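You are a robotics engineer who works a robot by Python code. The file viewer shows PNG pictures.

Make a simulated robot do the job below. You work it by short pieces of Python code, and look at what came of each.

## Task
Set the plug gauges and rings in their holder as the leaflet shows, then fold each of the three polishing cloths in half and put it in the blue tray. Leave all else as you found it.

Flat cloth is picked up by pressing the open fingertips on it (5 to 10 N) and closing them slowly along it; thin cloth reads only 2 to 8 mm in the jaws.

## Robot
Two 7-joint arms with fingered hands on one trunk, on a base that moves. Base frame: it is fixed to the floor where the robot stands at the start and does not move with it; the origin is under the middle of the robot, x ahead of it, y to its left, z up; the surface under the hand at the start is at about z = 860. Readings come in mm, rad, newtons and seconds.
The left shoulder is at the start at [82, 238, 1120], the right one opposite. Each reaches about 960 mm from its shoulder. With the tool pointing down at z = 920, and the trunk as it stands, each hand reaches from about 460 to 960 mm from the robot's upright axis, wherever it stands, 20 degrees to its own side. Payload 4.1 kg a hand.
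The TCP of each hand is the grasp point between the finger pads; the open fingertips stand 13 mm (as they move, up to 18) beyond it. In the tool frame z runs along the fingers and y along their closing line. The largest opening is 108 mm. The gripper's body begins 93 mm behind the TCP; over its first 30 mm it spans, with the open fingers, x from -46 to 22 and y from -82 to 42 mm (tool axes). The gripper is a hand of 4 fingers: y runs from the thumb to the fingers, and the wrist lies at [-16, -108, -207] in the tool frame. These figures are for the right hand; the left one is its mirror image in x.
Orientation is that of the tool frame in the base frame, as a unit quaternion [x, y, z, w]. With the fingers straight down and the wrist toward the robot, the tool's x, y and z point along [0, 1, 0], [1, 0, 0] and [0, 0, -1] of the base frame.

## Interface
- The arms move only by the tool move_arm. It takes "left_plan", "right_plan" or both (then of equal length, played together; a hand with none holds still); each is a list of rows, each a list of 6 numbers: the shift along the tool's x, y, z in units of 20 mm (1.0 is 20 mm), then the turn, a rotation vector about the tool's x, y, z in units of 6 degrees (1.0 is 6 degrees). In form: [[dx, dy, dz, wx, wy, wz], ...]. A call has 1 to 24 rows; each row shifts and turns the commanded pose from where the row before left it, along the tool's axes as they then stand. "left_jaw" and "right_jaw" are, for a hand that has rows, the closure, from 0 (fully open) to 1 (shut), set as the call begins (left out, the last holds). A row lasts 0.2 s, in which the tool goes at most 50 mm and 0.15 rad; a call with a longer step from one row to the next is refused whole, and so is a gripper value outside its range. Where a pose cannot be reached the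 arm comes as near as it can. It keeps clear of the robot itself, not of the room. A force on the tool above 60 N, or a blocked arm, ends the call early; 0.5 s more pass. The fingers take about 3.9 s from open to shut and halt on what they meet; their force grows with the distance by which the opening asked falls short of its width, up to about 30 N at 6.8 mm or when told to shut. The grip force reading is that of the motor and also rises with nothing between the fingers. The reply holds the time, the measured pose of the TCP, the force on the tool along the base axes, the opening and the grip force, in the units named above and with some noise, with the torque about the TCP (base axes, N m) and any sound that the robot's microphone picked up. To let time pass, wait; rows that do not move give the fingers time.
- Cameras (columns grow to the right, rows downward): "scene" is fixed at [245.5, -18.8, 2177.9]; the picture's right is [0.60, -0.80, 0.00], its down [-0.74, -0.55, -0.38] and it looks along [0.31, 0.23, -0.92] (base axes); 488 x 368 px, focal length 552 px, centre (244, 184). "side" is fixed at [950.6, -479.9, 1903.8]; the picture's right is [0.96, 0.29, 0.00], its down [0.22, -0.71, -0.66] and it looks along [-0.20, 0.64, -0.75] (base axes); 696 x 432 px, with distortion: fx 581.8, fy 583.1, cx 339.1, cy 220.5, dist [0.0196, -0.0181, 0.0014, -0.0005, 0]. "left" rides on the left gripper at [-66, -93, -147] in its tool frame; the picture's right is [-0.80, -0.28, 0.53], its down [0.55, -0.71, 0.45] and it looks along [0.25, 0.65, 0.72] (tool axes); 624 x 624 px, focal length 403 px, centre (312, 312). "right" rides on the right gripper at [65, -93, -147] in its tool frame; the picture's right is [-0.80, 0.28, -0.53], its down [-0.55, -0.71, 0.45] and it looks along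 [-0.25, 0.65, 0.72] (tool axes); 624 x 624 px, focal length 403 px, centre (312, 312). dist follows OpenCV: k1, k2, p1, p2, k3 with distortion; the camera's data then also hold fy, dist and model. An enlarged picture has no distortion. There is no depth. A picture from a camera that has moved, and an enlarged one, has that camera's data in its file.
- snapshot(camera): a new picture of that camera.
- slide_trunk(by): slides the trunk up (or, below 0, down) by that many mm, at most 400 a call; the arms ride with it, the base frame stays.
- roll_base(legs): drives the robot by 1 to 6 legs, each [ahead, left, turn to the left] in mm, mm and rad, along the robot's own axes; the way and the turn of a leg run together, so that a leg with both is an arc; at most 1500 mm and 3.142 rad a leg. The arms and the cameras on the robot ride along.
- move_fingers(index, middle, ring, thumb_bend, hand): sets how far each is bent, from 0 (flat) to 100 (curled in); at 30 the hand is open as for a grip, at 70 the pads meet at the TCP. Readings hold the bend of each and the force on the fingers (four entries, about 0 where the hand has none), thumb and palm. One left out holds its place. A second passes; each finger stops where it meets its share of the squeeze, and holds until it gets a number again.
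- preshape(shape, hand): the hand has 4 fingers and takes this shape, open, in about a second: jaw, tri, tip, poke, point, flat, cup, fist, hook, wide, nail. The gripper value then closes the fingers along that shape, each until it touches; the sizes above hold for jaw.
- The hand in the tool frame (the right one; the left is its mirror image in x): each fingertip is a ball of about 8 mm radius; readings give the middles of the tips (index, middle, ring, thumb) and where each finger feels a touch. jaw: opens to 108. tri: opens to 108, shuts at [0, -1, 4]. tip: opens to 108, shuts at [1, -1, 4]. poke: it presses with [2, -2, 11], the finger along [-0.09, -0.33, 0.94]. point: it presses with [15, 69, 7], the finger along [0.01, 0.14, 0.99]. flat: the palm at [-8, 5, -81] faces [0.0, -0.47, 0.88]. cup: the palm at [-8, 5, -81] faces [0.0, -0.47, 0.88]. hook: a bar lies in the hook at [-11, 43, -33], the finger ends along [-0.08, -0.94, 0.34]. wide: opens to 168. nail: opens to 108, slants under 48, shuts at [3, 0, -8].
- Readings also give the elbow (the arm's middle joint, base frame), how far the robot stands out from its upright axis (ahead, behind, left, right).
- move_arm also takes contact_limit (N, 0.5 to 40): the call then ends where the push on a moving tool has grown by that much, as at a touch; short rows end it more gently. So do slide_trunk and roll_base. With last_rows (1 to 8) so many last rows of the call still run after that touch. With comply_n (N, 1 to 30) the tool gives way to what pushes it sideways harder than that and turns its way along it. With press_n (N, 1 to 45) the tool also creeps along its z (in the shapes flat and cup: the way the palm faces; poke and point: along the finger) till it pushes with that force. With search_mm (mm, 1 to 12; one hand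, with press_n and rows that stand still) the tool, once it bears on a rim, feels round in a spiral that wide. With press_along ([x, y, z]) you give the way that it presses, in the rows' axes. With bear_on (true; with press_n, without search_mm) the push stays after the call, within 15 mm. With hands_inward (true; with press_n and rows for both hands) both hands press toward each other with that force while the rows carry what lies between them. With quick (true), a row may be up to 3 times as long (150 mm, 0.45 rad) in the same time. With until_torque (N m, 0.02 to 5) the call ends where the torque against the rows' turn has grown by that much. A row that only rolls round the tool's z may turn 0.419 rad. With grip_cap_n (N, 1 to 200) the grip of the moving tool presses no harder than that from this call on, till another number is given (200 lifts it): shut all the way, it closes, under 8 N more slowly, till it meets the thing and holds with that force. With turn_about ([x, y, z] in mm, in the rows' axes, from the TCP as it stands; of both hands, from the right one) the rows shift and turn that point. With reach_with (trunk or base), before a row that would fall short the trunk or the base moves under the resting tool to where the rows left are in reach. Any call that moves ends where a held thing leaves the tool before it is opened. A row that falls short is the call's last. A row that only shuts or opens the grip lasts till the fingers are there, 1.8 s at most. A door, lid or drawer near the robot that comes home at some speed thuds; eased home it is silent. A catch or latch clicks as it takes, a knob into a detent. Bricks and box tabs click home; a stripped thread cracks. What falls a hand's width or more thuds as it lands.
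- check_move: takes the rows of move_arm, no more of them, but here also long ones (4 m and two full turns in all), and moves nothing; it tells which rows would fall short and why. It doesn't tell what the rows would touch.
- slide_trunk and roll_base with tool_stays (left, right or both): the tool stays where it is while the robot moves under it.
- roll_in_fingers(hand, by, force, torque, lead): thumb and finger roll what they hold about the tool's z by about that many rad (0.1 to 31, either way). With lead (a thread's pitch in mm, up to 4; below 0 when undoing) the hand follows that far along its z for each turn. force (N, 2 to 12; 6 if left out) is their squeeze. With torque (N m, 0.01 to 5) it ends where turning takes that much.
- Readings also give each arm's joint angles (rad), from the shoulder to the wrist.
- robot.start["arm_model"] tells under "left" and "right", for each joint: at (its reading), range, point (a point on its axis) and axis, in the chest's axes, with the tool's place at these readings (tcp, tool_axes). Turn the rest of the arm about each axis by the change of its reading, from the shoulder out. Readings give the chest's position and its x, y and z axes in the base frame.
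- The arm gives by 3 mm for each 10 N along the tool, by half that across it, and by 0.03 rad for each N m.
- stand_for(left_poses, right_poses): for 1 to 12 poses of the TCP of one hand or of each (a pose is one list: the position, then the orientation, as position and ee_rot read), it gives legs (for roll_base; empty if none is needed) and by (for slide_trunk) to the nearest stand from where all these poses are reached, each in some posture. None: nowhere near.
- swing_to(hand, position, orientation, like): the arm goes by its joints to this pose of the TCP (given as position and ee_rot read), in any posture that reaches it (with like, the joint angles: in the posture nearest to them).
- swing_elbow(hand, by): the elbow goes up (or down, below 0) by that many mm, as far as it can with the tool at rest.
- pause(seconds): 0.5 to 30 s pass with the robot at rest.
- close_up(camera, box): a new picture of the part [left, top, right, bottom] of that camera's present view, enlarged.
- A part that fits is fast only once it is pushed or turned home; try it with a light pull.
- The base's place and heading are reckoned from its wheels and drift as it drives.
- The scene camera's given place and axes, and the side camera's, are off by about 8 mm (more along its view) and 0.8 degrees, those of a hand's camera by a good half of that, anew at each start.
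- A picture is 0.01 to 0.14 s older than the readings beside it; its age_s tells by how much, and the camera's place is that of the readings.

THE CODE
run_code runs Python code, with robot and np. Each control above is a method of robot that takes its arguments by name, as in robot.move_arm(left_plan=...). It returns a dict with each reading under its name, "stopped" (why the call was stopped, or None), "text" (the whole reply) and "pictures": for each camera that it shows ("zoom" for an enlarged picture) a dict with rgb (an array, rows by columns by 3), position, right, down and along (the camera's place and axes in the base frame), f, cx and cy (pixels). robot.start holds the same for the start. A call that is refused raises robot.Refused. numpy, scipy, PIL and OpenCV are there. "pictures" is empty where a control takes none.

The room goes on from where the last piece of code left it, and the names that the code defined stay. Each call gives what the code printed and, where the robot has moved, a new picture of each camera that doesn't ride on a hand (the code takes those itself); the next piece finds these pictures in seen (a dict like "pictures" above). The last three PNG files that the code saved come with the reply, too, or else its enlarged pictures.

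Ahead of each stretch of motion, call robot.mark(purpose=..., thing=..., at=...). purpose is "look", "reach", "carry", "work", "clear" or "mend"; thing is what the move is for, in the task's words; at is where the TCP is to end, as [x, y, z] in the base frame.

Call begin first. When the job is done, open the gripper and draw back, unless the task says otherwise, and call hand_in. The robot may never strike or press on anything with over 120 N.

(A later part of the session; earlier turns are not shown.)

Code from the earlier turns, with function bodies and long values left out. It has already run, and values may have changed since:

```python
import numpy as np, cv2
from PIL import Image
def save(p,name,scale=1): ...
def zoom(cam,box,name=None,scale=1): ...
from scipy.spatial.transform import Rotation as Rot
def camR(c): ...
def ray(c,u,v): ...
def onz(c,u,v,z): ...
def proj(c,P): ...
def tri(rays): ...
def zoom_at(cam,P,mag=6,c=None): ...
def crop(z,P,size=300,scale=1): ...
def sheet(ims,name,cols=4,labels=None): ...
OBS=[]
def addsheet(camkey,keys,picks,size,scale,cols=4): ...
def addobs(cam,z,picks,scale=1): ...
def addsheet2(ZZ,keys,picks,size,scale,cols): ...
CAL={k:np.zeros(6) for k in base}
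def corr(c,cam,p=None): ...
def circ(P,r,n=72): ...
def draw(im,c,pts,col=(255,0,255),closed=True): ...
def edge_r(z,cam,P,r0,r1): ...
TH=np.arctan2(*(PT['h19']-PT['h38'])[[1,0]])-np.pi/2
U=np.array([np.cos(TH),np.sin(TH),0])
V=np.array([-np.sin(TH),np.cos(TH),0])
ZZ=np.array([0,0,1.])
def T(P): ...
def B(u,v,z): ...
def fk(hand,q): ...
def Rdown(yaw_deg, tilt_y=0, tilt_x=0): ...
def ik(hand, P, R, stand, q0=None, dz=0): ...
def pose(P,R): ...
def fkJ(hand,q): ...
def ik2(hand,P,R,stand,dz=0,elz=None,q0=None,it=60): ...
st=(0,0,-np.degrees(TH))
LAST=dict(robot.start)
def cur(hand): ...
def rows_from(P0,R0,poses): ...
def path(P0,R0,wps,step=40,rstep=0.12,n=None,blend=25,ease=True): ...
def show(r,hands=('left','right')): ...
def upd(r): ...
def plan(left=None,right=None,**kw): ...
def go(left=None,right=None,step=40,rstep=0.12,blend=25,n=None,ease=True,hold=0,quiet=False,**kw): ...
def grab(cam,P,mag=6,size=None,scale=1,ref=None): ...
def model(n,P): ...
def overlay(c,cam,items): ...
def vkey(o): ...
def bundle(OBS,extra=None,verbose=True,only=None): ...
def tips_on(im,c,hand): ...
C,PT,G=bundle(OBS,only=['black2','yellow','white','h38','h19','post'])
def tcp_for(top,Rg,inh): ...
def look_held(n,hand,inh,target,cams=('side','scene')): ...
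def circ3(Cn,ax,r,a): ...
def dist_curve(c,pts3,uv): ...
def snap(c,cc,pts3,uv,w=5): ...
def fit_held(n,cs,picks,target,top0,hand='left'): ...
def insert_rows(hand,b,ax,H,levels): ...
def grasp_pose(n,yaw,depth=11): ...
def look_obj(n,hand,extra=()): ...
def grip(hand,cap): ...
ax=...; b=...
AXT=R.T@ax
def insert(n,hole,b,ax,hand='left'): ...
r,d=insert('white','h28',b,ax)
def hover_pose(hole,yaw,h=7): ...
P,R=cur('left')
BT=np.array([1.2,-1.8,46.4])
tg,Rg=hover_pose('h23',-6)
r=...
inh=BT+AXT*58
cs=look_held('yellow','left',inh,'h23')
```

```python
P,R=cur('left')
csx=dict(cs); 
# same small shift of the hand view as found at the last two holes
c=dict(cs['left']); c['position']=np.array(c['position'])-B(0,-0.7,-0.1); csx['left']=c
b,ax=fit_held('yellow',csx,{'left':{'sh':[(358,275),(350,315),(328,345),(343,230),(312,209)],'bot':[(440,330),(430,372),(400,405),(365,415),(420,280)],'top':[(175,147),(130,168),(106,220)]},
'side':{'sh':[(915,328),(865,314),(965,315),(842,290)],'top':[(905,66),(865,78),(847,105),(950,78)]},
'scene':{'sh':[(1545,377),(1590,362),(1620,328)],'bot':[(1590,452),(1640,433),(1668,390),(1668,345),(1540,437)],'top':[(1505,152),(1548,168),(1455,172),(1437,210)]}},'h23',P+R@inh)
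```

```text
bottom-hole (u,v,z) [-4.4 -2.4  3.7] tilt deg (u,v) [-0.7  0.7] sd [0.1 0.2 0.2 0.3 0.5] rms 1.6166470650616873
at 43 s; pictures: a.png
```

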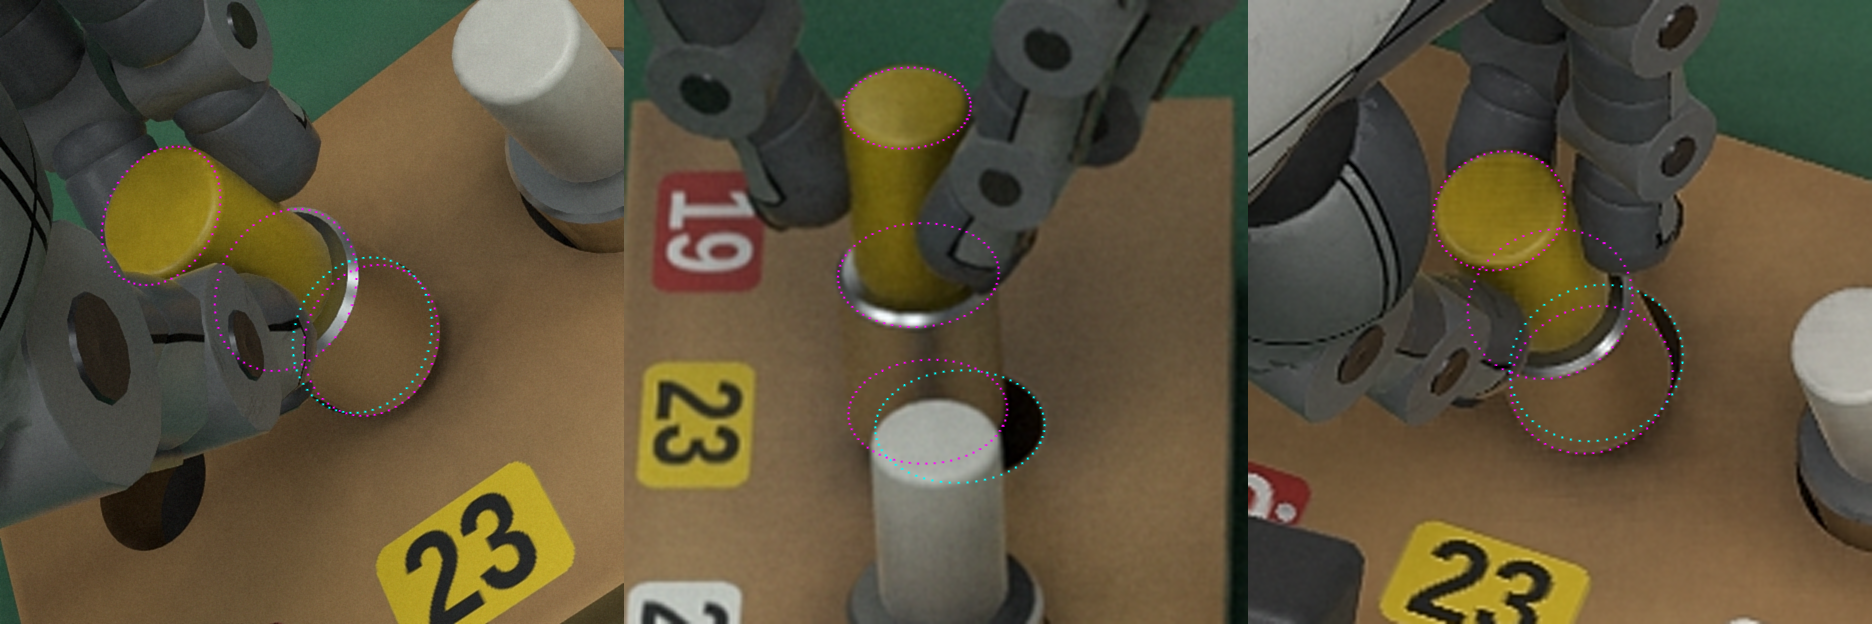

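```python
r,d=insert('yellow','h23',b,ax)
assert d[2]<-17 and r['left_force'][2]<5
P,R=cur('left')
robot.mark(purpose='clear',thing='yellow plug gauge',at=[float(P[0]),float(P[1]),975.])
r=upd(robot.move_arm(left_plan=[[0]*6],left_jaw=0.6)); show(r,['left'])
c=grab('scene',PT['h23']+[0,0,10],size=312,scale=2); Image.fromarray(overlay(c,'scene',[('yellow',PT['h23']+[0,0,40])])).save('a.png')
off=np.array([-0.5,0.8,0])
for yaw in(-35,-45,-55):
    tg,Rg=grasp_pose('red',yaw)
    W=[(P+[0,0,42],None),(P-U*40-V*30+[0,0,52],Rdown(-15)),(tg+U*35+V*130+[0,0,50],Rg),(tg+V*20+[0,0,42],Rg),(tg+[0,0,30],Rg)]
    print(yaw,robot.check_move(**plan(left=W,step=45,blend=18))['text'])
    print([ (round(e),round(mg,2),T(pts[3])) for q,e,pts,mg in [ik2('left',w[0],R if w[1] is None else w[1],st,0) for w in W+[(tg,Rg)]]])
```

```text
t 46.0 stopped None
left P [542.9 597.8 922.2] T [693.5 413.7 922.2] rot [ 0.7 -1.9 -5.5] F [-1.3, -0.3, 1.4] gap 7.8 grip 12.2 ff [5.9, 6.3, 0.1, 0.0, 11.1, 0.0] elbowT [ 268.8  560.  1034. ]
bottom-hole [  0.6   0.5 -18.3]
t 47.7 stopped None
left P [543.  597.8 921.9] T [693.6 413.7 921.9] rot [ 0.7 -1.9 -5.5] F [-1.2, -0.4, 0.9] gap 43.9 grip 0.1 ff [0.0, 0.1, 0.1, 0.0, 0.1, 0.0] elbowT [ 268.8  560.  1033. ]
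-35 every row is in reach
left fingertips at the last pose, as now bent (base frame): [[522.0, 257.0, 934.0], [528.0, 275.0, 934.0], [498.0, 303.0, 998.0], [470.0, 287.0, 935.0]]
[(0, np.float64(0.55), array([ 273.4,  563.3, 1073. ])), (0, np.float64(0.44), array([ 255.5,  570.8, 1086.3])), (0, np.float64(0.16), array([ 278.6,  562.9, 1090.8])), (13, np.float64(0.0), array([ 356.7,  519.8, 1063.7])), (14, np.float64(0.0), array([ 373.8,  504.8, 1048.2])), (10, np.float64(0.0), array([ 366.7,  502.7, 1020.9]))]
-45 every row is in reach
left fingertips at the last pose, as now bent (base frame): [[519.0, 253.0, 934.0], [528.0, 270.0, 934.0], [503.0, 302.0, 998.0], [472.0, 291.0, 935.0]]
[(0, np.float64(0.55), array([ 273.4,  563.3, 1073. ])), (0, np.float64(0.44), array([ 255.5,  570.8, 1086.3])), (0, np.float64(0.21), array([ 281.9,  560.8, 1080.6])), (0, np.float64(0.02), array([ 351.6,  521.7, 1055.9])), (0, np.float64(0.01), array([ 367.7,  507.2, 1039.6])), (0, np.float64(0.02), array([ 360.1,  504.8, 1013. ]))]
-55 every row is in reach
left fingertips at the last pose, as now bent (base frame): [[515.0, 249.0, 934.0], [527.0, 264.0, 934.0], [508.0, 301.0, 998.0], [476.0, 295.0, 935.0]]
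[(0, np.float64(0.55), array([ 273.4,  563.3, 1073. ])), (0, np.float64(0.44), array([ 255.5,  570.8, 1086.3])), (0, np.float64(0.27), array([ 288.2,  557.9, 1077.1])), (0, np.float64(0.06), array([ 350.7,  521.4, 1051.3])), (0, np.float64(0.06), array([ 365.6,  507.5, 1034.9])), (0, np.float64(0.06), array([ 358. ,  504.8, 1008.6]))]
at 48 s; pictures: scene, side, a.png
```

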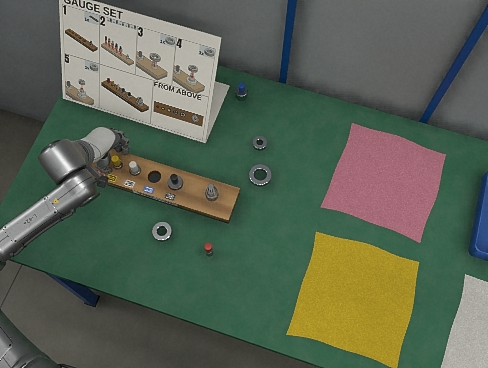

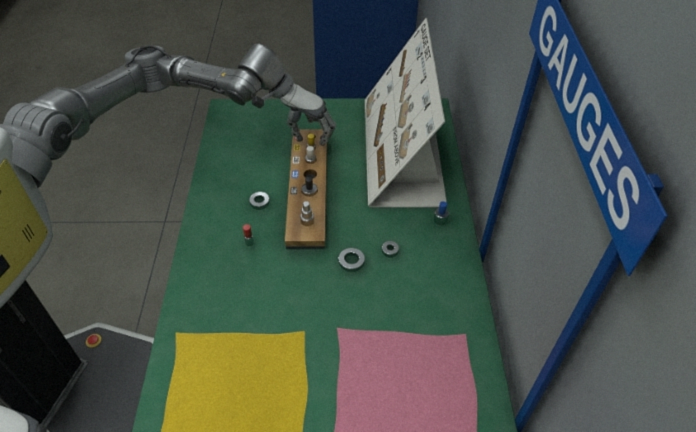

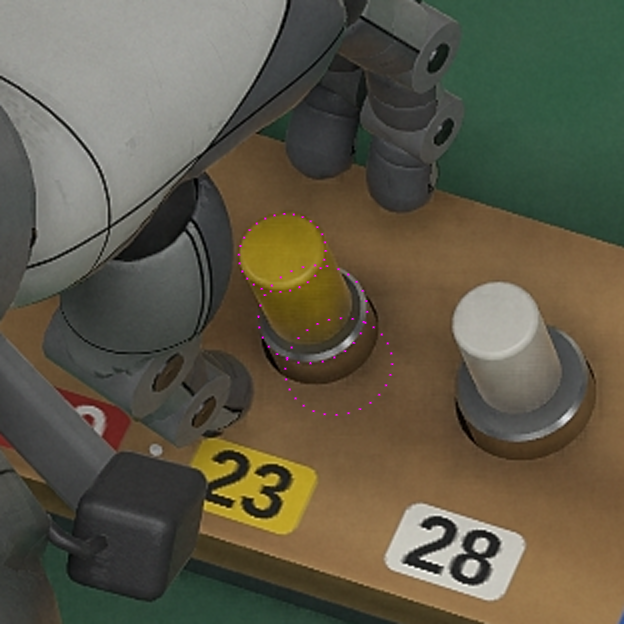

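```python
robot.mark(purpose='reach',thing='red plug gauge',at=[float(x) for x in tg])
r=go(left=W,step=45,blend=18); print(r['left_joint angles'])
c1,c2=look_obj('red','left')
```

```text
t 51.0 stopped None
left P [497.6 274.2 938.5] T [555.9 117.3 938.5] rot [ -0.1   0.2 -55.3] F [-1.7, 0.7, -0.8] gap 43.9 grip 0.1 ff [0.0, 0.0, 0.1, 0.0, 0.0, 0.0] elbowT [ 366.1  505.3 1024. ]
[0.433, 1.251, -0.232, 2.468, 1.279, -1.314, 0.443]
at 51 s; pictures: scene, side, a.png
```

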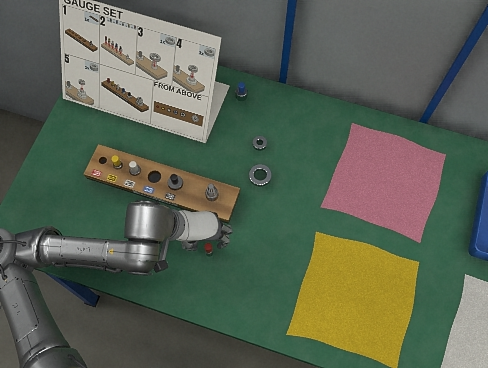

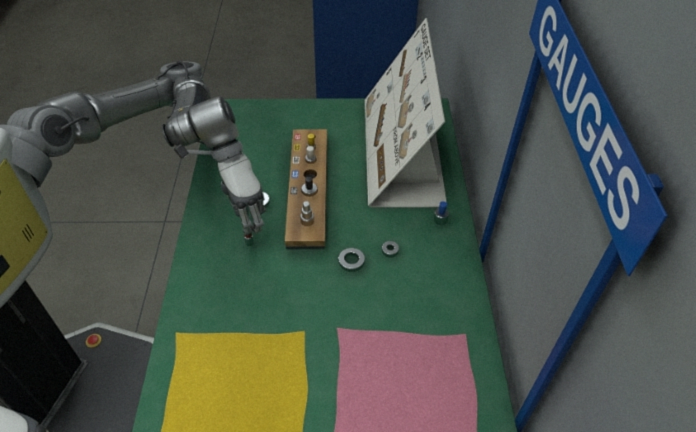

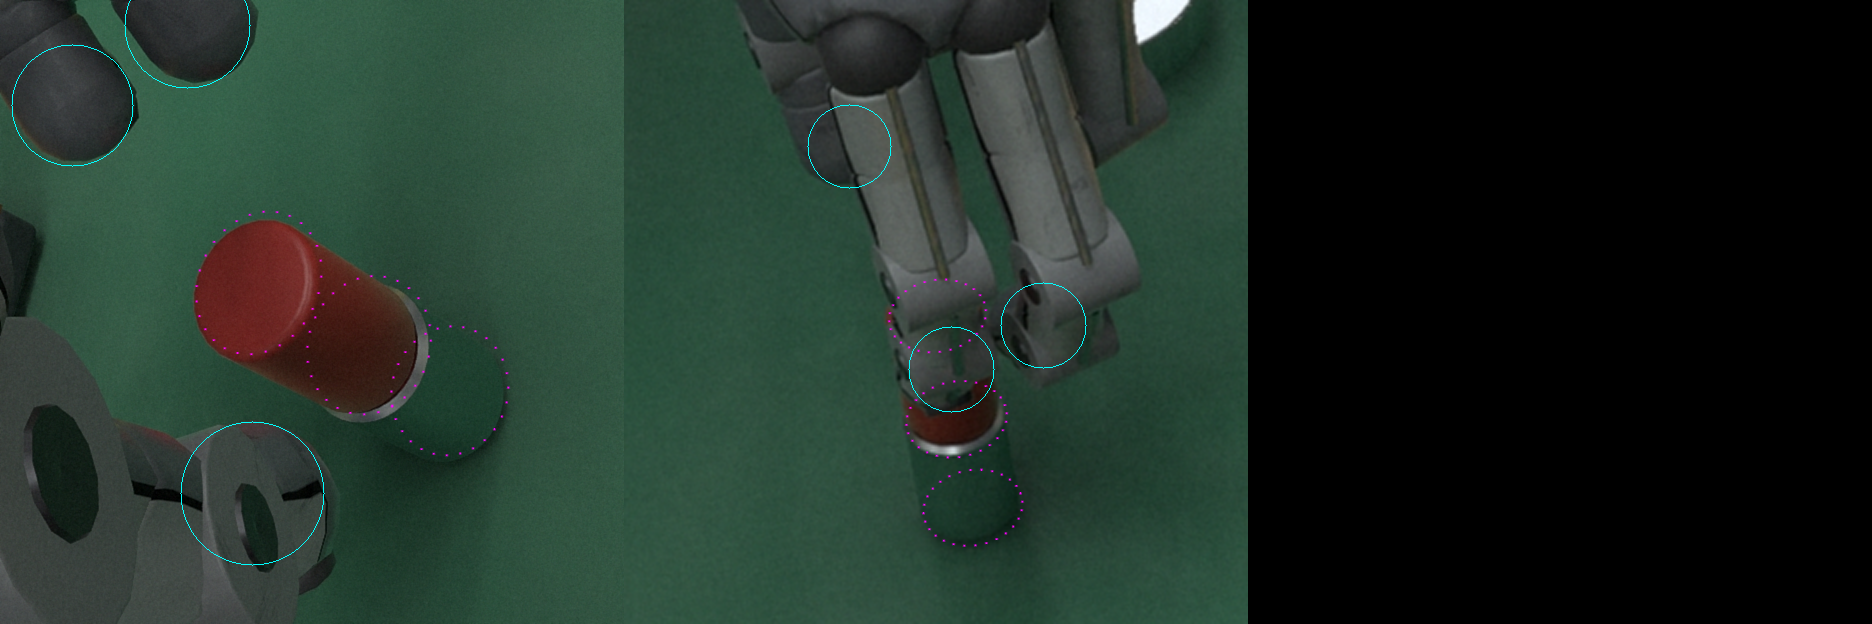

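```python
addobs('left',c1,{'red':(253,286)})
C,PT,G=bundle(OBS,only=['red','h19','blue']); CAL.update(C)
off=np.array([-0.5,0.5,0]); tg,Rg=grasp_pose('red',-55)
r=go(left=[(tg,Rg)],step=14)
r=grip('left',12)
assert 3<r['left_finger_gap']<20 and r['left_grip_force']>4
P,R=cur('left'); BT=np.array([1.0,-2.3,46.6])
tg,Rg=hover_pose('h19',-8,9)
W=[(P+[0,0,35],None),(P+U*35+V*110+[0,0,62],None),(tg-U*55-V*60+[0,0,48],Rdown(-20)),(tg-U*10+[0,0,35],Rg),(tg+[0,0,15],Rg),(tg,Rg)]
ck=robot.check_move(**plan(left=W,step=42,blend=15))['text']; print(ck); assert ck.startswith('every row')
robot.mark(purpose='carry',thing='red plug gauge',at=[float(tg[0]),float(tg[1]),float(tg[2]-27)])
r=go(left=W,step=42,blend=15); print(r['left_fingertips'])
inh=BT+AXT*58
cs=look_held('red','left',inh,'h19')
```

```text
scene [-2.6 -0.9  1. ] [-0.45, -0.25, -0.75] [3.1 2.8 3.3]
side [-0.3  1.6 -3.8] [0.09, 0.09, -0.11] [2.8 2.6 3.4]
left [ 2.8 -0.1 -0.9] [0.06, -0.03, 0.46] [1.8 1.5 2.1]
right [-1.1 -3.6 -1.7] [0.07, -0.04, 0.41] [1.8 1.8 2.3]
blue [909.  473.3 918.6] [1007.5  188.   918.6] [1.6 1.6 2.7]
h19 [528.9 638.9 893.1] [692.1 457.1 893.1] [1.4 1.6 2.7]
red [500.  274.  918.7] [558.2 116.4 918.7] [1.3 1.4 2.7]
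{'zcloth': 862.6, 'zhold': 893.0, 'zplug': 918.6, 'zring': 874.9}
views [[-0.2 -0.2 -0.2 -0.2  0.9 -0.2]
 [-0.1 -0.1 -0.   0.1 -0.1  0.5]
 [ 0.1  0.3  0.1  0.4 -0.7  0.7]
 [ 0.2 -0.  -0.  -0.  -0.3  0.1]
 [-0.  -0.1  0.  -0.1  0.  -0. ]]
rms 0.439881693153205 [('scene', 'lf0', [-0.9, 2.3])]
t 52.9 stopped None
left P [500.4 275.1 906.7] T [558.8 117.4 906.7] rot [ -0.1   0.2 -54.8] F [0.5, -0.6, 0.8] gap 43.9 grip 0.0 ff [0.0, 0.1, 0.0, 0.1, 0.0, 0.1] elbowT [ 357.5  504.7 1005. ]
t 55.2 stopped None
left P [500.  275.3 906.7] T [558.5 117.7 906.7] rot [ -0.1   0.2 -54.8] F [0.4, -0.6, 0.8] gap 12.0 grip 9.3 ff [3.8, 4.2, 0.0, 0.0, 7.0, 0.0] elbowT [ 357.5  504.7 1005. ]
[[-10.6, 12.7, 4.6], [8.7, 8.4, 4.6], [26.4, -8.7, -65.1], [0.0, -14.9, 2.8]] [[-7.6, 6.4, 4.4], [5.1, 4.3, 4.0], None, [-0.7, -8.8, 2.6]]
every row is in reach
left fingertips at the last pose, as now bent (base frame): [[543.0, 630.0, 946.0], [537.0, 648.0, 945.0], [514.0, 663.0, 1013.0], [515.0, 635.0, 945.0]]
t 59.1 stopped None
left P [529.8 637.4 948.7] T [692.5 455.4 948.7] rot [ 0.5 -3.  -8.2] F [-0.5, -1.0, -1.3] gap 9.9 grip 11.7 ff [6.1, 5.4, 0.1, 0.0, 9.3, 0.0] elbowT [ 255.6  568.2 1051. ]
[[-9.5, 12.5, 4.7], [10.2, 7.8, 4.6], [27.4, -4.1, -70.6], [0.0, -14.9, 2.8]]
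at 59 s; pictures: scene, side, a.png
```

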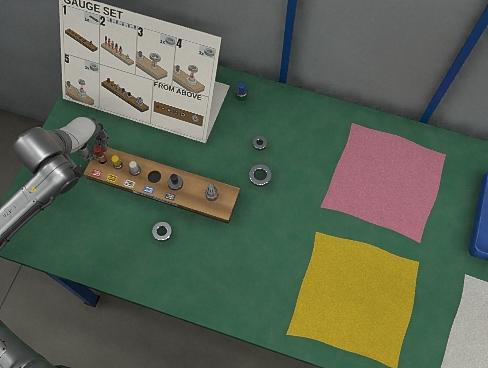

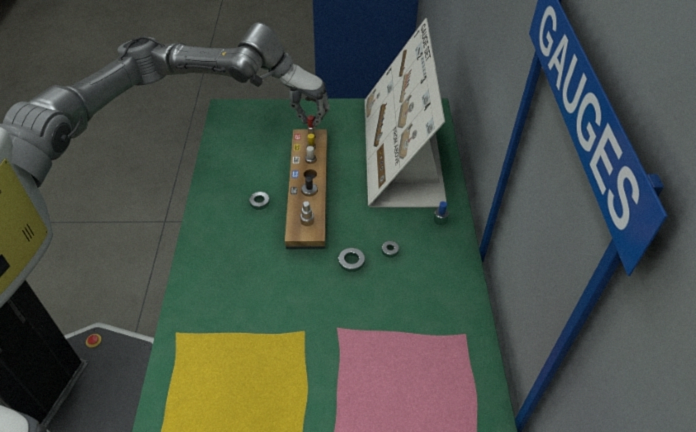

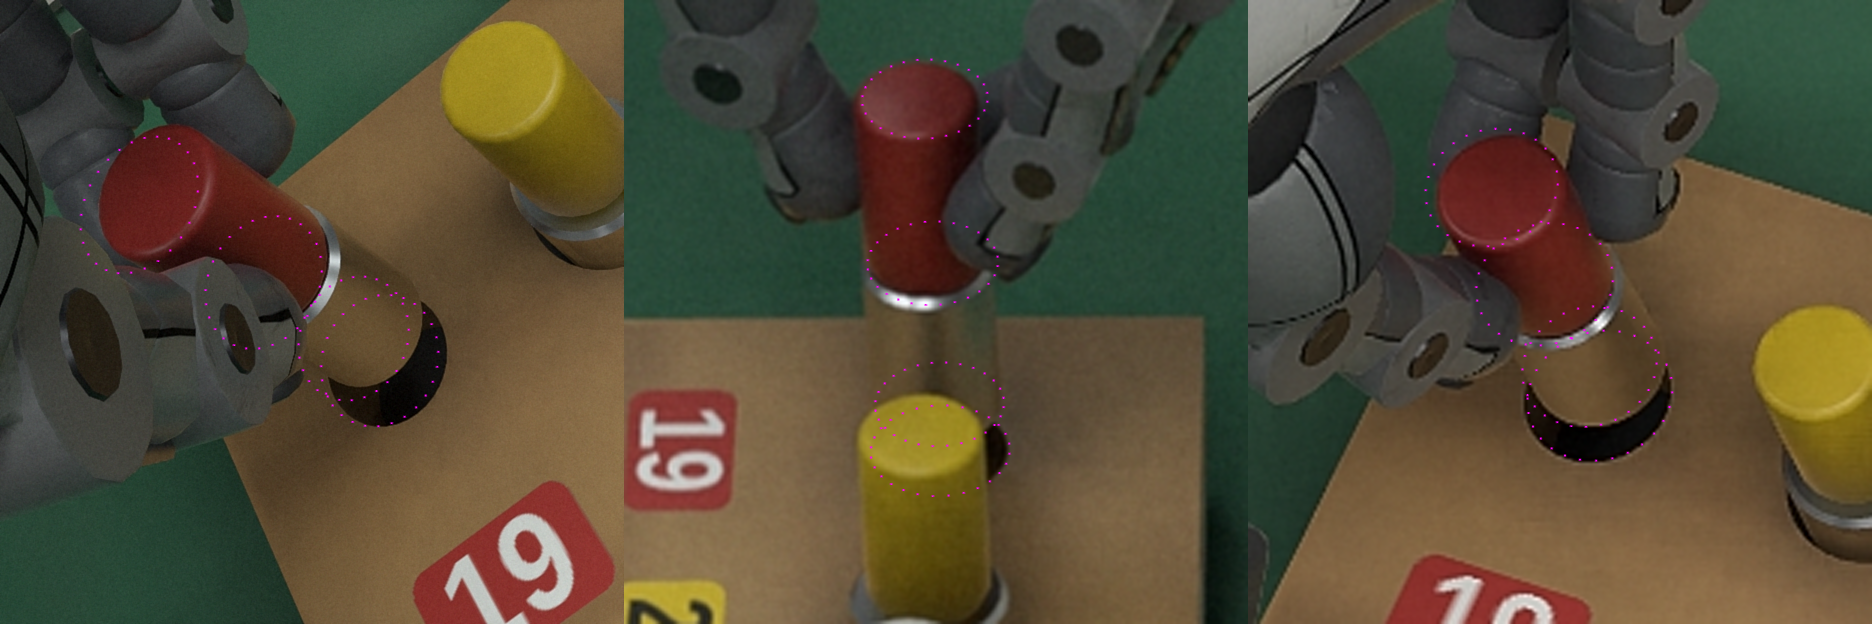

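```python
P,R=cur('left')
b,ax=fit_held('red',cs,{'left':{'sh':[(340,255),(333,292),(315,316),(328,220)],'bot':[(422,318),(413,355),(390,380),(360,387),(335,380)],'hole':[(447,350),(435,395),(405,421),(370,426),(340,408),(437,317)],'top':[(168,125),(123,146),(100,200),(110,240)]},
'side':{'sh':[(922,311),(885,302),(960,304),(868,285)],'top':[(917,61),(875,73),(856,102),(962,73)]},
'scene':{'sh':[(1550,348),(1590,337),(1615,308)],'bot':[(1595,426),(1635,413),(1662,380),(1555,417),(1533,395)],'top':[(1505,135),(1550,150),(1455,155),(1438,195)]}},'h19',P+R@inh)
```

```text
left view shift [-0.5 -1.  -0.7]
bottom-hole (u,v,z) [ 0.3 -2.8 10.4] tilt deg (u,v) [-0.9 -0.3] sd [0.2 0.1 0.2 0.4 0.4] rms 1.052390795791148
at 59 s; pictures: a.png
```

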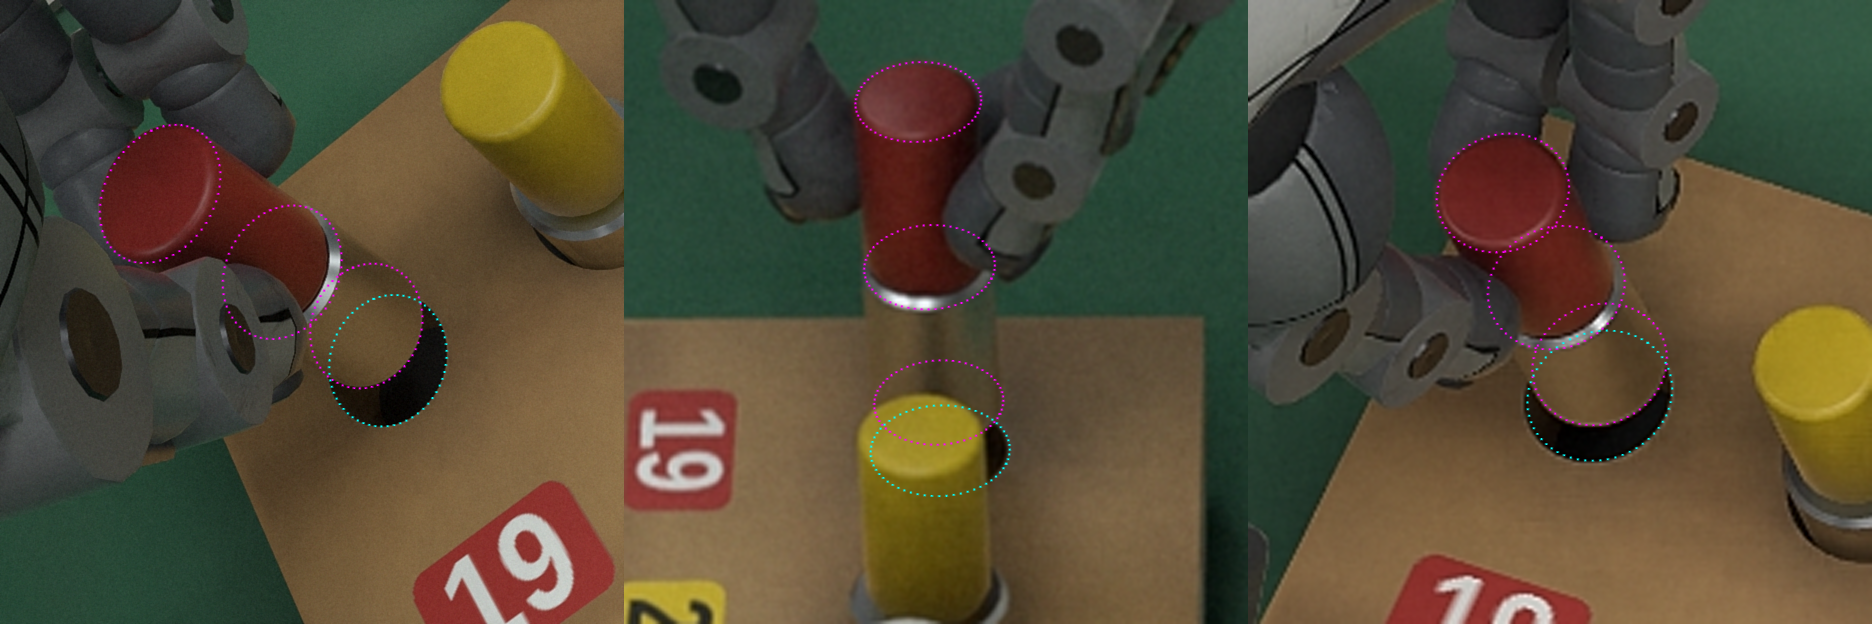

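```python
r,d=insert('red','h19',b,ax)
assert d[2]<-17 and r['left_force'][2]<5
P,R=cur('left')
tg=np.array([590.,400.,1015.])
robot.mark(purpose='clear',thing='red plug gauge',at=[float(x) for x in tg])
r=upd(robot.move_arm(left_plan=[[0]*6],left_jaw=0.6)); show(r,['left'])
r=go(left=[(P+[0,0,45],None),(P-V*40+[0,0,80],None),(tg,Rdown(-12))],step=45,blend=18)
c=grab('scene',PT['h28']+[0,0,10],mag=3,size=360,scale=2); im=overlay(c,'scene',[(n,PT[h]+[0,0,40]) for n,h in[('red','h19'),('yellow','h23'),('white','h28')]])
z=zoom('scene',[0,0,130,130]); sheet([im,np.asarray(z['rgb']).astype(np.uint8)],'a.png',2)
for st2 in[(130,40,0),(120,20,-5),(135,60,0)]:
  for dz in(0,60):
    print(st2,dz,'L',[(n,round(e),round(mg,2),round(pts[3][2])) for n,z,y in[('blue',907,35),('blue',945,35),('h33',920,-10),('h33',1010,-10)] for q,e,pts,mg in[ik2('left',np.array([*PT[n][:2],z]),Rdown(y),st2,dz)]])
    print('    R',[(n,round(e),round(mg,2),round(pts[3][2])) for n,z,y in[('ringL',873,20),('ringM',873,35),('ringM',980,35),('ringS',873,15),('post',905,25),('post',980,25)] for q,e,pts,mg in[ik2('right',np.array([*PT[n][:2],z]),Rdown(y),st2,dz,q0=LAST['right_joint angles'])]])
```

```text
t 61.6 stopped None
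left P [528.9 640.4 920.8] T [692.5 458.5 920.8] rot [ 0.  -2.3 -8.2] F [-0.1, -0.5, 1.8] gap 9.0 grip 11.7 ff [6.1, 5.7, 0.0, 0.0, 8.9, 0.0] elbowT [ 252.8  565.9 1038. ]
bottom-hole [ -0.3   0.1 -17.5]
t 63.1 stopped None
left P [528.7 640.5 920.2] T [692.4 458.7 920.2] rot [ 0.  -2.3 -8.2] F [-0.5, -0.5, 1.1] gap 43.0 grip 0.0 ff [0.0, 0.0, 0.0, 0.0, 0.1, 0.0] elbowT [ 252.8  565.9 1038. ]
t 65.9 stopped None
left P [ 591.2  400.2 1015.3] T [ 682.1  210.6 1015.3] rot [ -0.3   0.  -12. ] F [-0.3, -0.3, -0.5] gap 43.5 grip 0.0 ff [0.1, 0.0, 0.0, 0.0, 0.0, 0.0] elbowT [ 388.   501.7 1086. ]
(130, 40, 0) 0 L [('blue', 0, np.float64(0.59), 1078), ('blue', 0, np.float64(0.56), 1104), ('h33', 0, np.float64(0.14), 1047), ('h33', 0, np.float64(0.14), 1128)]
    R [('ringL', 0, np.float64(0.86), 1168), ('ringM', 0, np.float64(0.65), 1208), ('ringM', 0, np.float64(0.75), 1274), ('ringS', 0, np.float64(0.69), 1153), ('post', 0, np.float64(0.83), 1204), ('post', 0, np.float64(0.84), 1246)]
(130, 40, 0) 60 L [('blue', 0, np.float64(0.67), 1102), ('blue', 0, np.float64(0.61), 1124), ('h33', 0, np.float64(0.18), 1049), ('h33', 0, np.float64(0.13), 1135)]
    R [('ringL', 0, np.float64(0.77), 1197), ('ringM', 0, np.float64(0.6), 1227), ('ringM', 0, np.float64(0.7), 1299), ('ringS', 0, np.float64(0.73), 1182), ('post', 0, np.float64(0.73), 1229), ('post', 0, np.float64(0.83), 1273)]
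(120, 20, -5) 0 L [('blue', 0, np.float64(0.55), 1070), ('blue', 0, np.float64(0.52), 1099), ('h33', 0, np.float64(0.14), 1051), ('h33', 0, np.float64(0.15), 1129)]
    R [('ringL', 0, np.float64(0.8), 1167), ('ringM', 0, np.float64(0.53), 1205), ('ringM', 0, np.float64(0.62), 1267), ('ringS', 0, np.float64(0.55), 1140), ('post', 0, np.float64(0.75), 1202), ('post', 0, np.float64(0.8), 1242)]
(120, 20, -5) 60 L [('blue', 0, np.float64(0.62), 1090), ('blue', 0, np.float64(0.57), 1115), ('h33', 0, np.float64(0.17), 1054), ('h33', 0, np.float64(0.13), 1138)]
    R [('ringL', 0, np.float64(0.83), 1197), ('ringM', 0, np.float64(0.47), 1224), ('ringM', 0, np.float64(0.57), 1294), ('ringS', 0, np.float64(0.56), 1167), ('post', 0, np.float64(0.71), 1229), ('post', 0, np.float64(0.76), 1270)]
(135, 60, 0) 0 L [('blue', 0, np.float64(0.57), 1080), ('blue', 0, np.float64(0.54), 1106), ('h33', 0, np.float64(0.11), 1049), ('h33', 0, np.float64(0.12), 1132)]
    R [('ringL', 0, np.float64(0.85), 1167), ('ringM', 0, np.float64(0.67), 1209), ('ringM', 0, np.float64(0.68), 1276), ('ringS', 0, np.float64(0.71), 1155), ('post', 0, np.float64(0.77), 1203), ('post', 0, np.float64(0.78), 1246)]
(135, 60, 0) 60 L [('blue', 0, np.float64(0.65), 1103), ('blue', 0, np.float64(0.6), 1125), ('h33', 0, np.float64(0.15), 1051), ('h33', 0, np.float64(0.11), 1138)]
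    R [('ringL', 0, np.float64(0.76), 1197), ('ringM', 0, np.float64(0.63), 1226), ('ringM', 0, np.float64(0.66), 1300), ('ringS', 0, np.float64(0.75), 1185), ('post', 0, np.float64(0.71), 1227), ('post', 0, np.float64(0.77), 1272)]
at 66 s; pictures: scene, side, a.png
```

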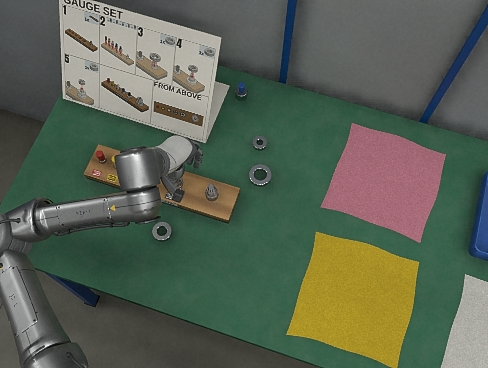

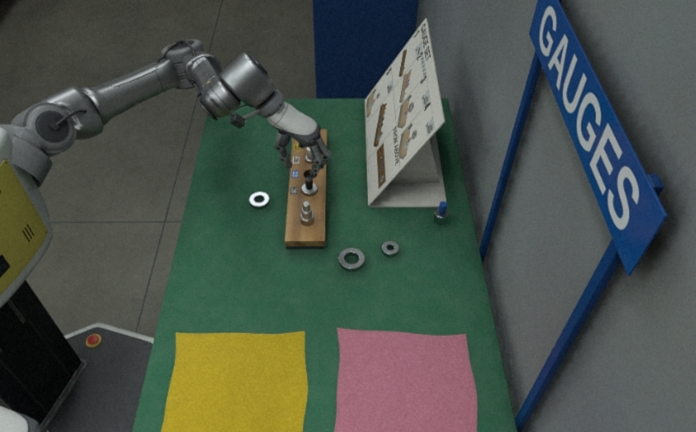

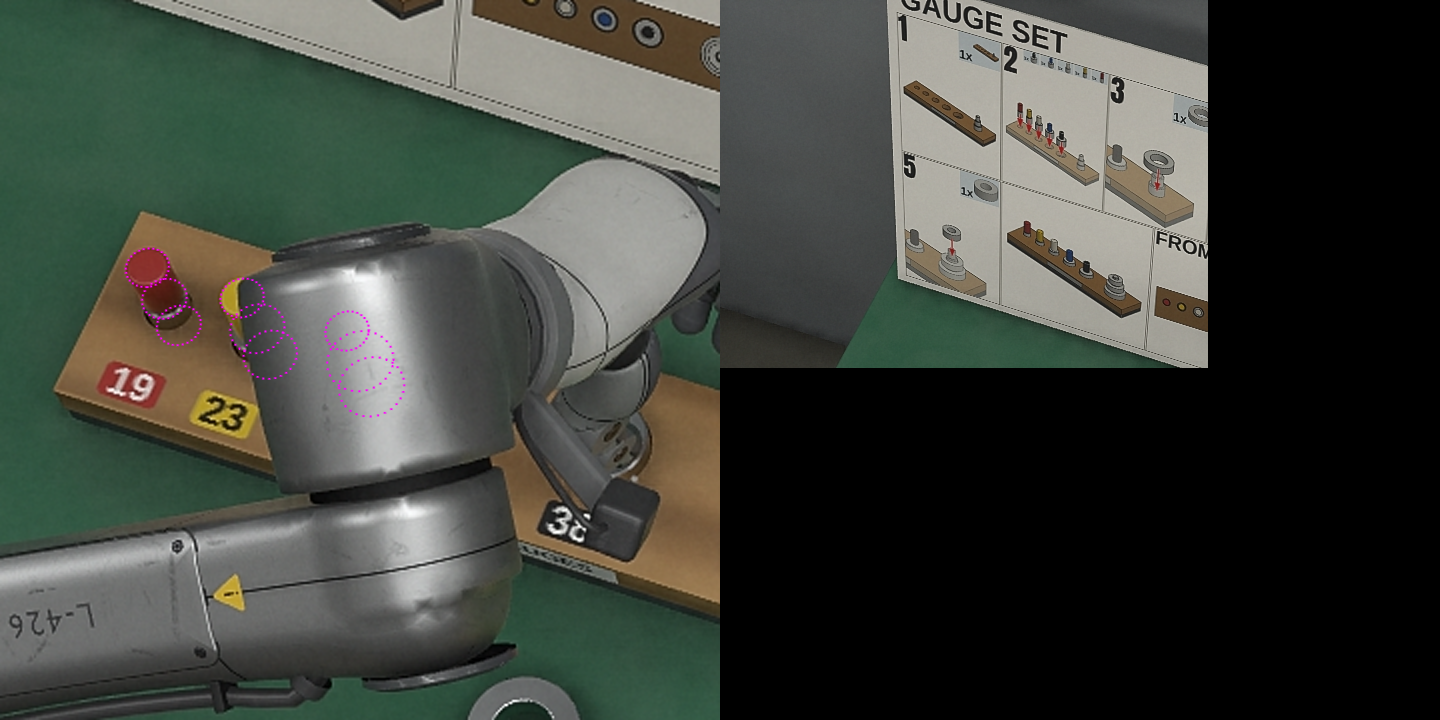

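```python
def leg_to(u,v,head):
    x,y,h=LAST['robot x, y, heading']; d=B(u,v,0)[:2]-[x,y]; th=TH+np.radians(head)-h
    d=np.array([[np.cos(h),np.sin(h)],[-np.sin(h),np.cos(h)]])@d
    M=np.eye(2) if abs(th)<1e-4 else np.array([[np.sin(th),-(1-np.cos(th))],[1-np.cos(th),np.sin(th)]])/th
    a=np.linalg.solve(M,d); return [float(a[0]),float(a[1]),float(th)]
leg=leg_to(132,40,0); print(leg)
robot.mark(purpose='reach',thing='blue plug gauge',at=[float(PT['blue'][0]),float(PT['blue'][1]),907.])
r=upd(robot.roll_base(legs=[leg])); show(r); print(r['robot x, y, heading'],T([*r['robot x, y, heading'][:2],0]),r['stands out'])
L3=robot.snapshot(camera='left')['pictures']['left']; R3=robot.snapshot(camera='right')['pictures']['right']
sheet([overlay(L3,'left',[(n,PT[n]) for n in['post','blue','ringL','ringS','ringM','h33','c1','c2','lf0']]),overlay(R3,'right',[(n,PT[n]) for n in['pk0','pk1','pk2','pk3','ye1','ye2','ye3','wh1']])],'a.png',2)
```

```text
[123.46012674982697, 59.330636362877584, 0.2916008618541004]
t 67.9 stopped None
left P [ 564.3  627.4 1015.4] T [ 722.6  435.8 1015.4] rot [-0.3  0.   4.7] F [0.6, 0.0, -0.9] gap 43.5 grip 0.1 ff [0.1, 0.0, 0.0, 0.0, 0.0, 0.0] elbowT [ 357.7  632.2 1086. ]
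right P [ 665.  -104.3 1100.6] T [ 605.8 -293.5 1100.6] rot [-0.1  0.1 -0.4] F [-1.9, 1.3, 0.3] gap 107.9 grip 0.0 ff [0.0, 0.0, 0.0, 0.0, 0.0, 0.0] elbowT [ 281.2 -556.  1251. ]
[115.6, 74.7, 0.284] [132.3  37.8   0. ] [660.0, 290.0, 670.0, 670.0]
at 68 s; pictures: scene, side, a.png
```

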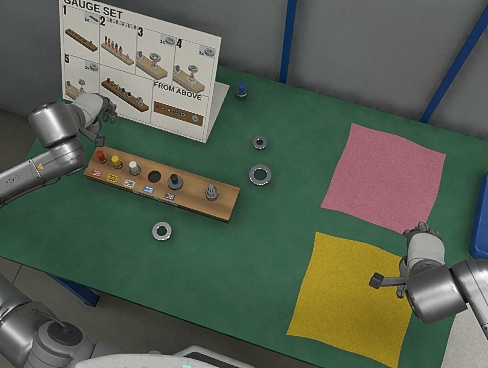

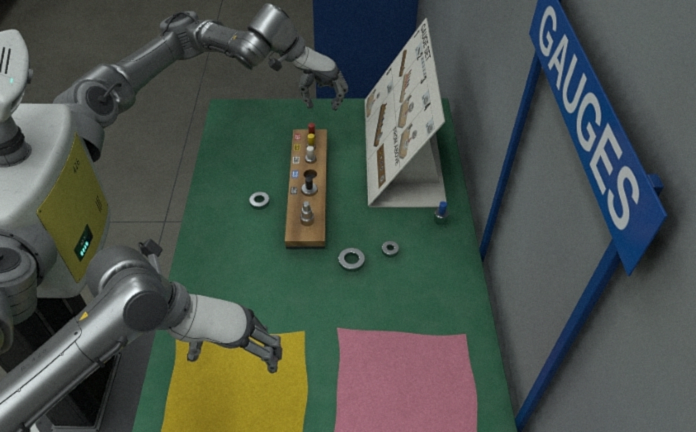

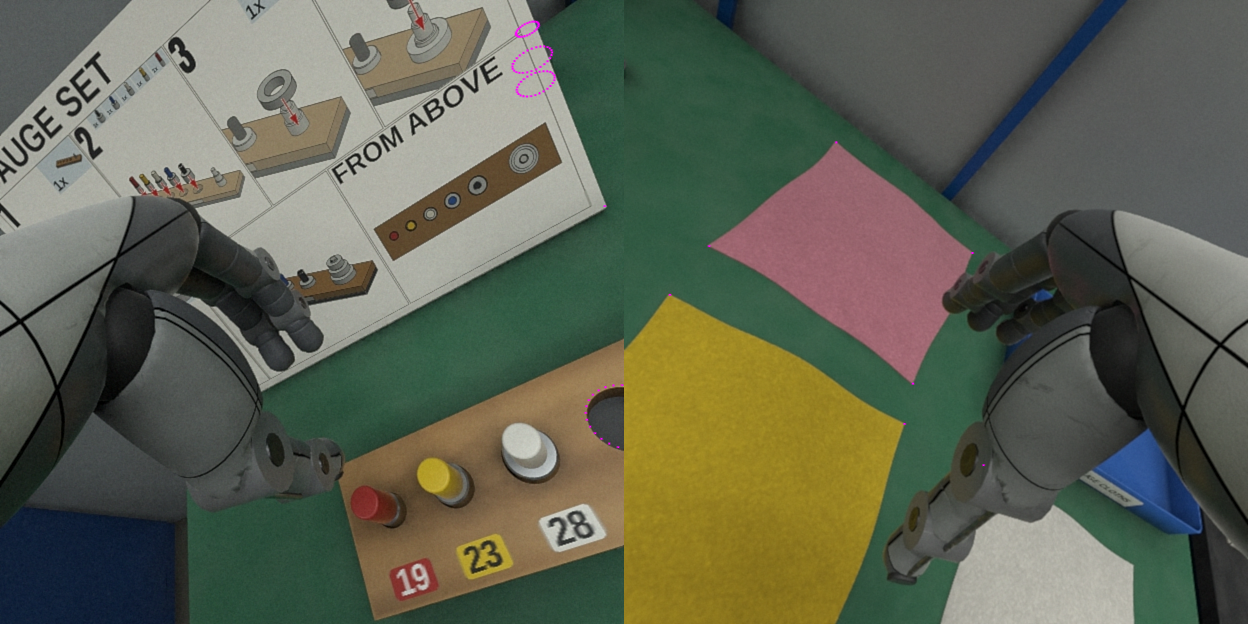

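```python
KS=[('left',n) for n in['c3','lf0','h33']]+[('right',n) for n in['pk0','pk1','pk2','pk3','ye1','ye2']]
G3={k:grab(k[0],PT[k[1]],mag=4,size=300,ref=dict(left=L3,right=R3)[k[0]]) for k in KS}
sheet([overlay(G3[k],k[0],[(k[1],PT[k[1]])]) for k in KS],'a.png',3,[k[0]+k[1] for k in KS])
zt=zoom('right',[420,400,624,624],'b.png',1.3)
```

```text
Traceback (most recent call last):
  File "code35", line 4, in <module>
    sheet([overlay(G3[k],k[0],[(k[1],PT[k[1]])]) for k in KS],'a.png',3,[k[0]+k[1] for k in KS])
           ~~~~~~~^^^^^^^^^^^^^^^^^^^^^^^^^^^^^^
  File "code16", line 24, in overlay
    im=np.asarray(c['rgb']).astype(np.uint8).copy()
                  ~^^^^^^^
TypeError: 'NoneType' object is not subscriptable
at 68 s; pictures: 203_zoom.png, 204_zoom.png, 205_zoom.png
```

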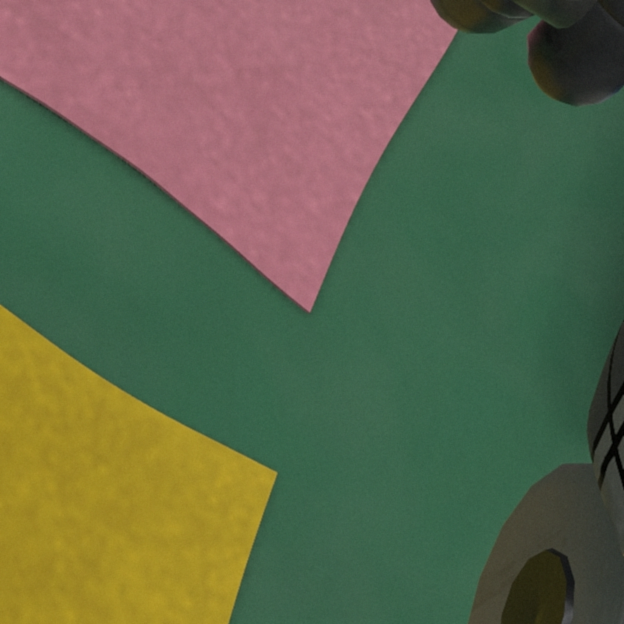

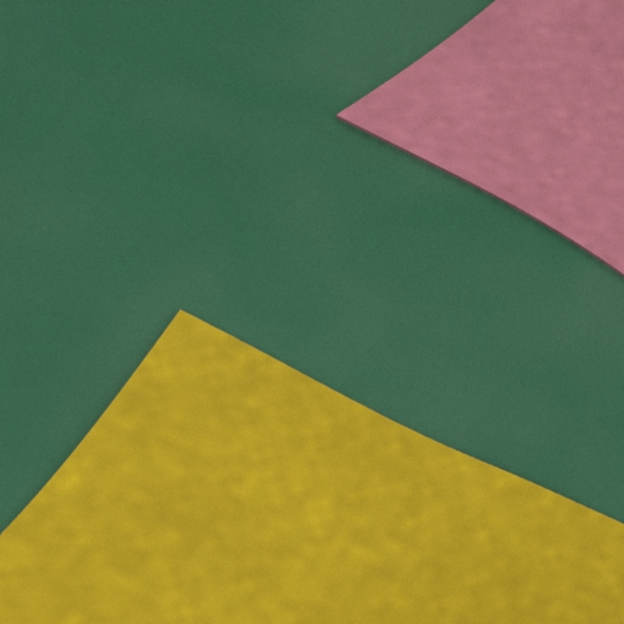

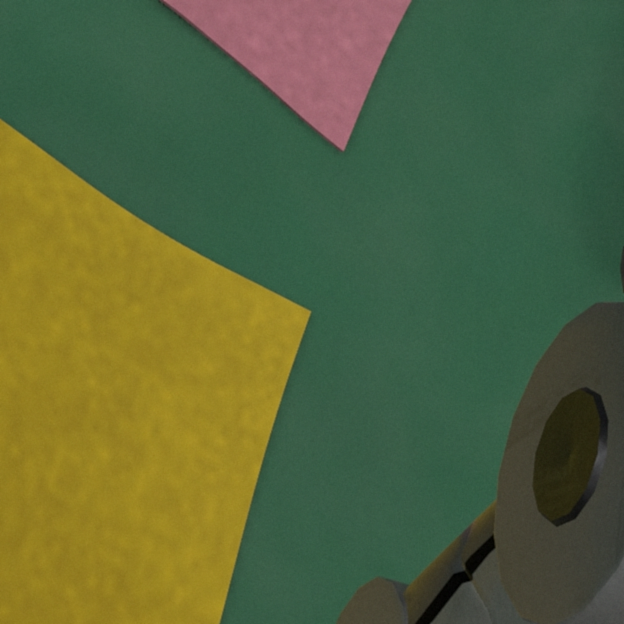

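```python
KS=[k for k in KS if G3[k] is not None]
sheet([overlay(G3[k],k[0],[(k[1],PT[k[1]])]) for k in KS],'a.png',4,[k[0]+k[1] for k in KS])
for k in KS: print(k,proj(corr(G3[k],k[0]),PT[k[1]])[0])
zt=zoom('right',[420,400,624,624],'b.png',1.3)
```

```text
('left', 'c3') [149.8 273.4]
('left', 'lf0') [223.5 150.1]
('right', 'pk0') [150.1 149.9]
('right', 'pk1') [150.1 150. ]
('right', 'pk2') [150.  150.2]
('right', 'pk3') [150.1 150.2]
('right', 'ye1') [150.1 149.8]
('right', 'ye2') [150.1 150.2]
at 68 s; pictures: a.png, b.png
```

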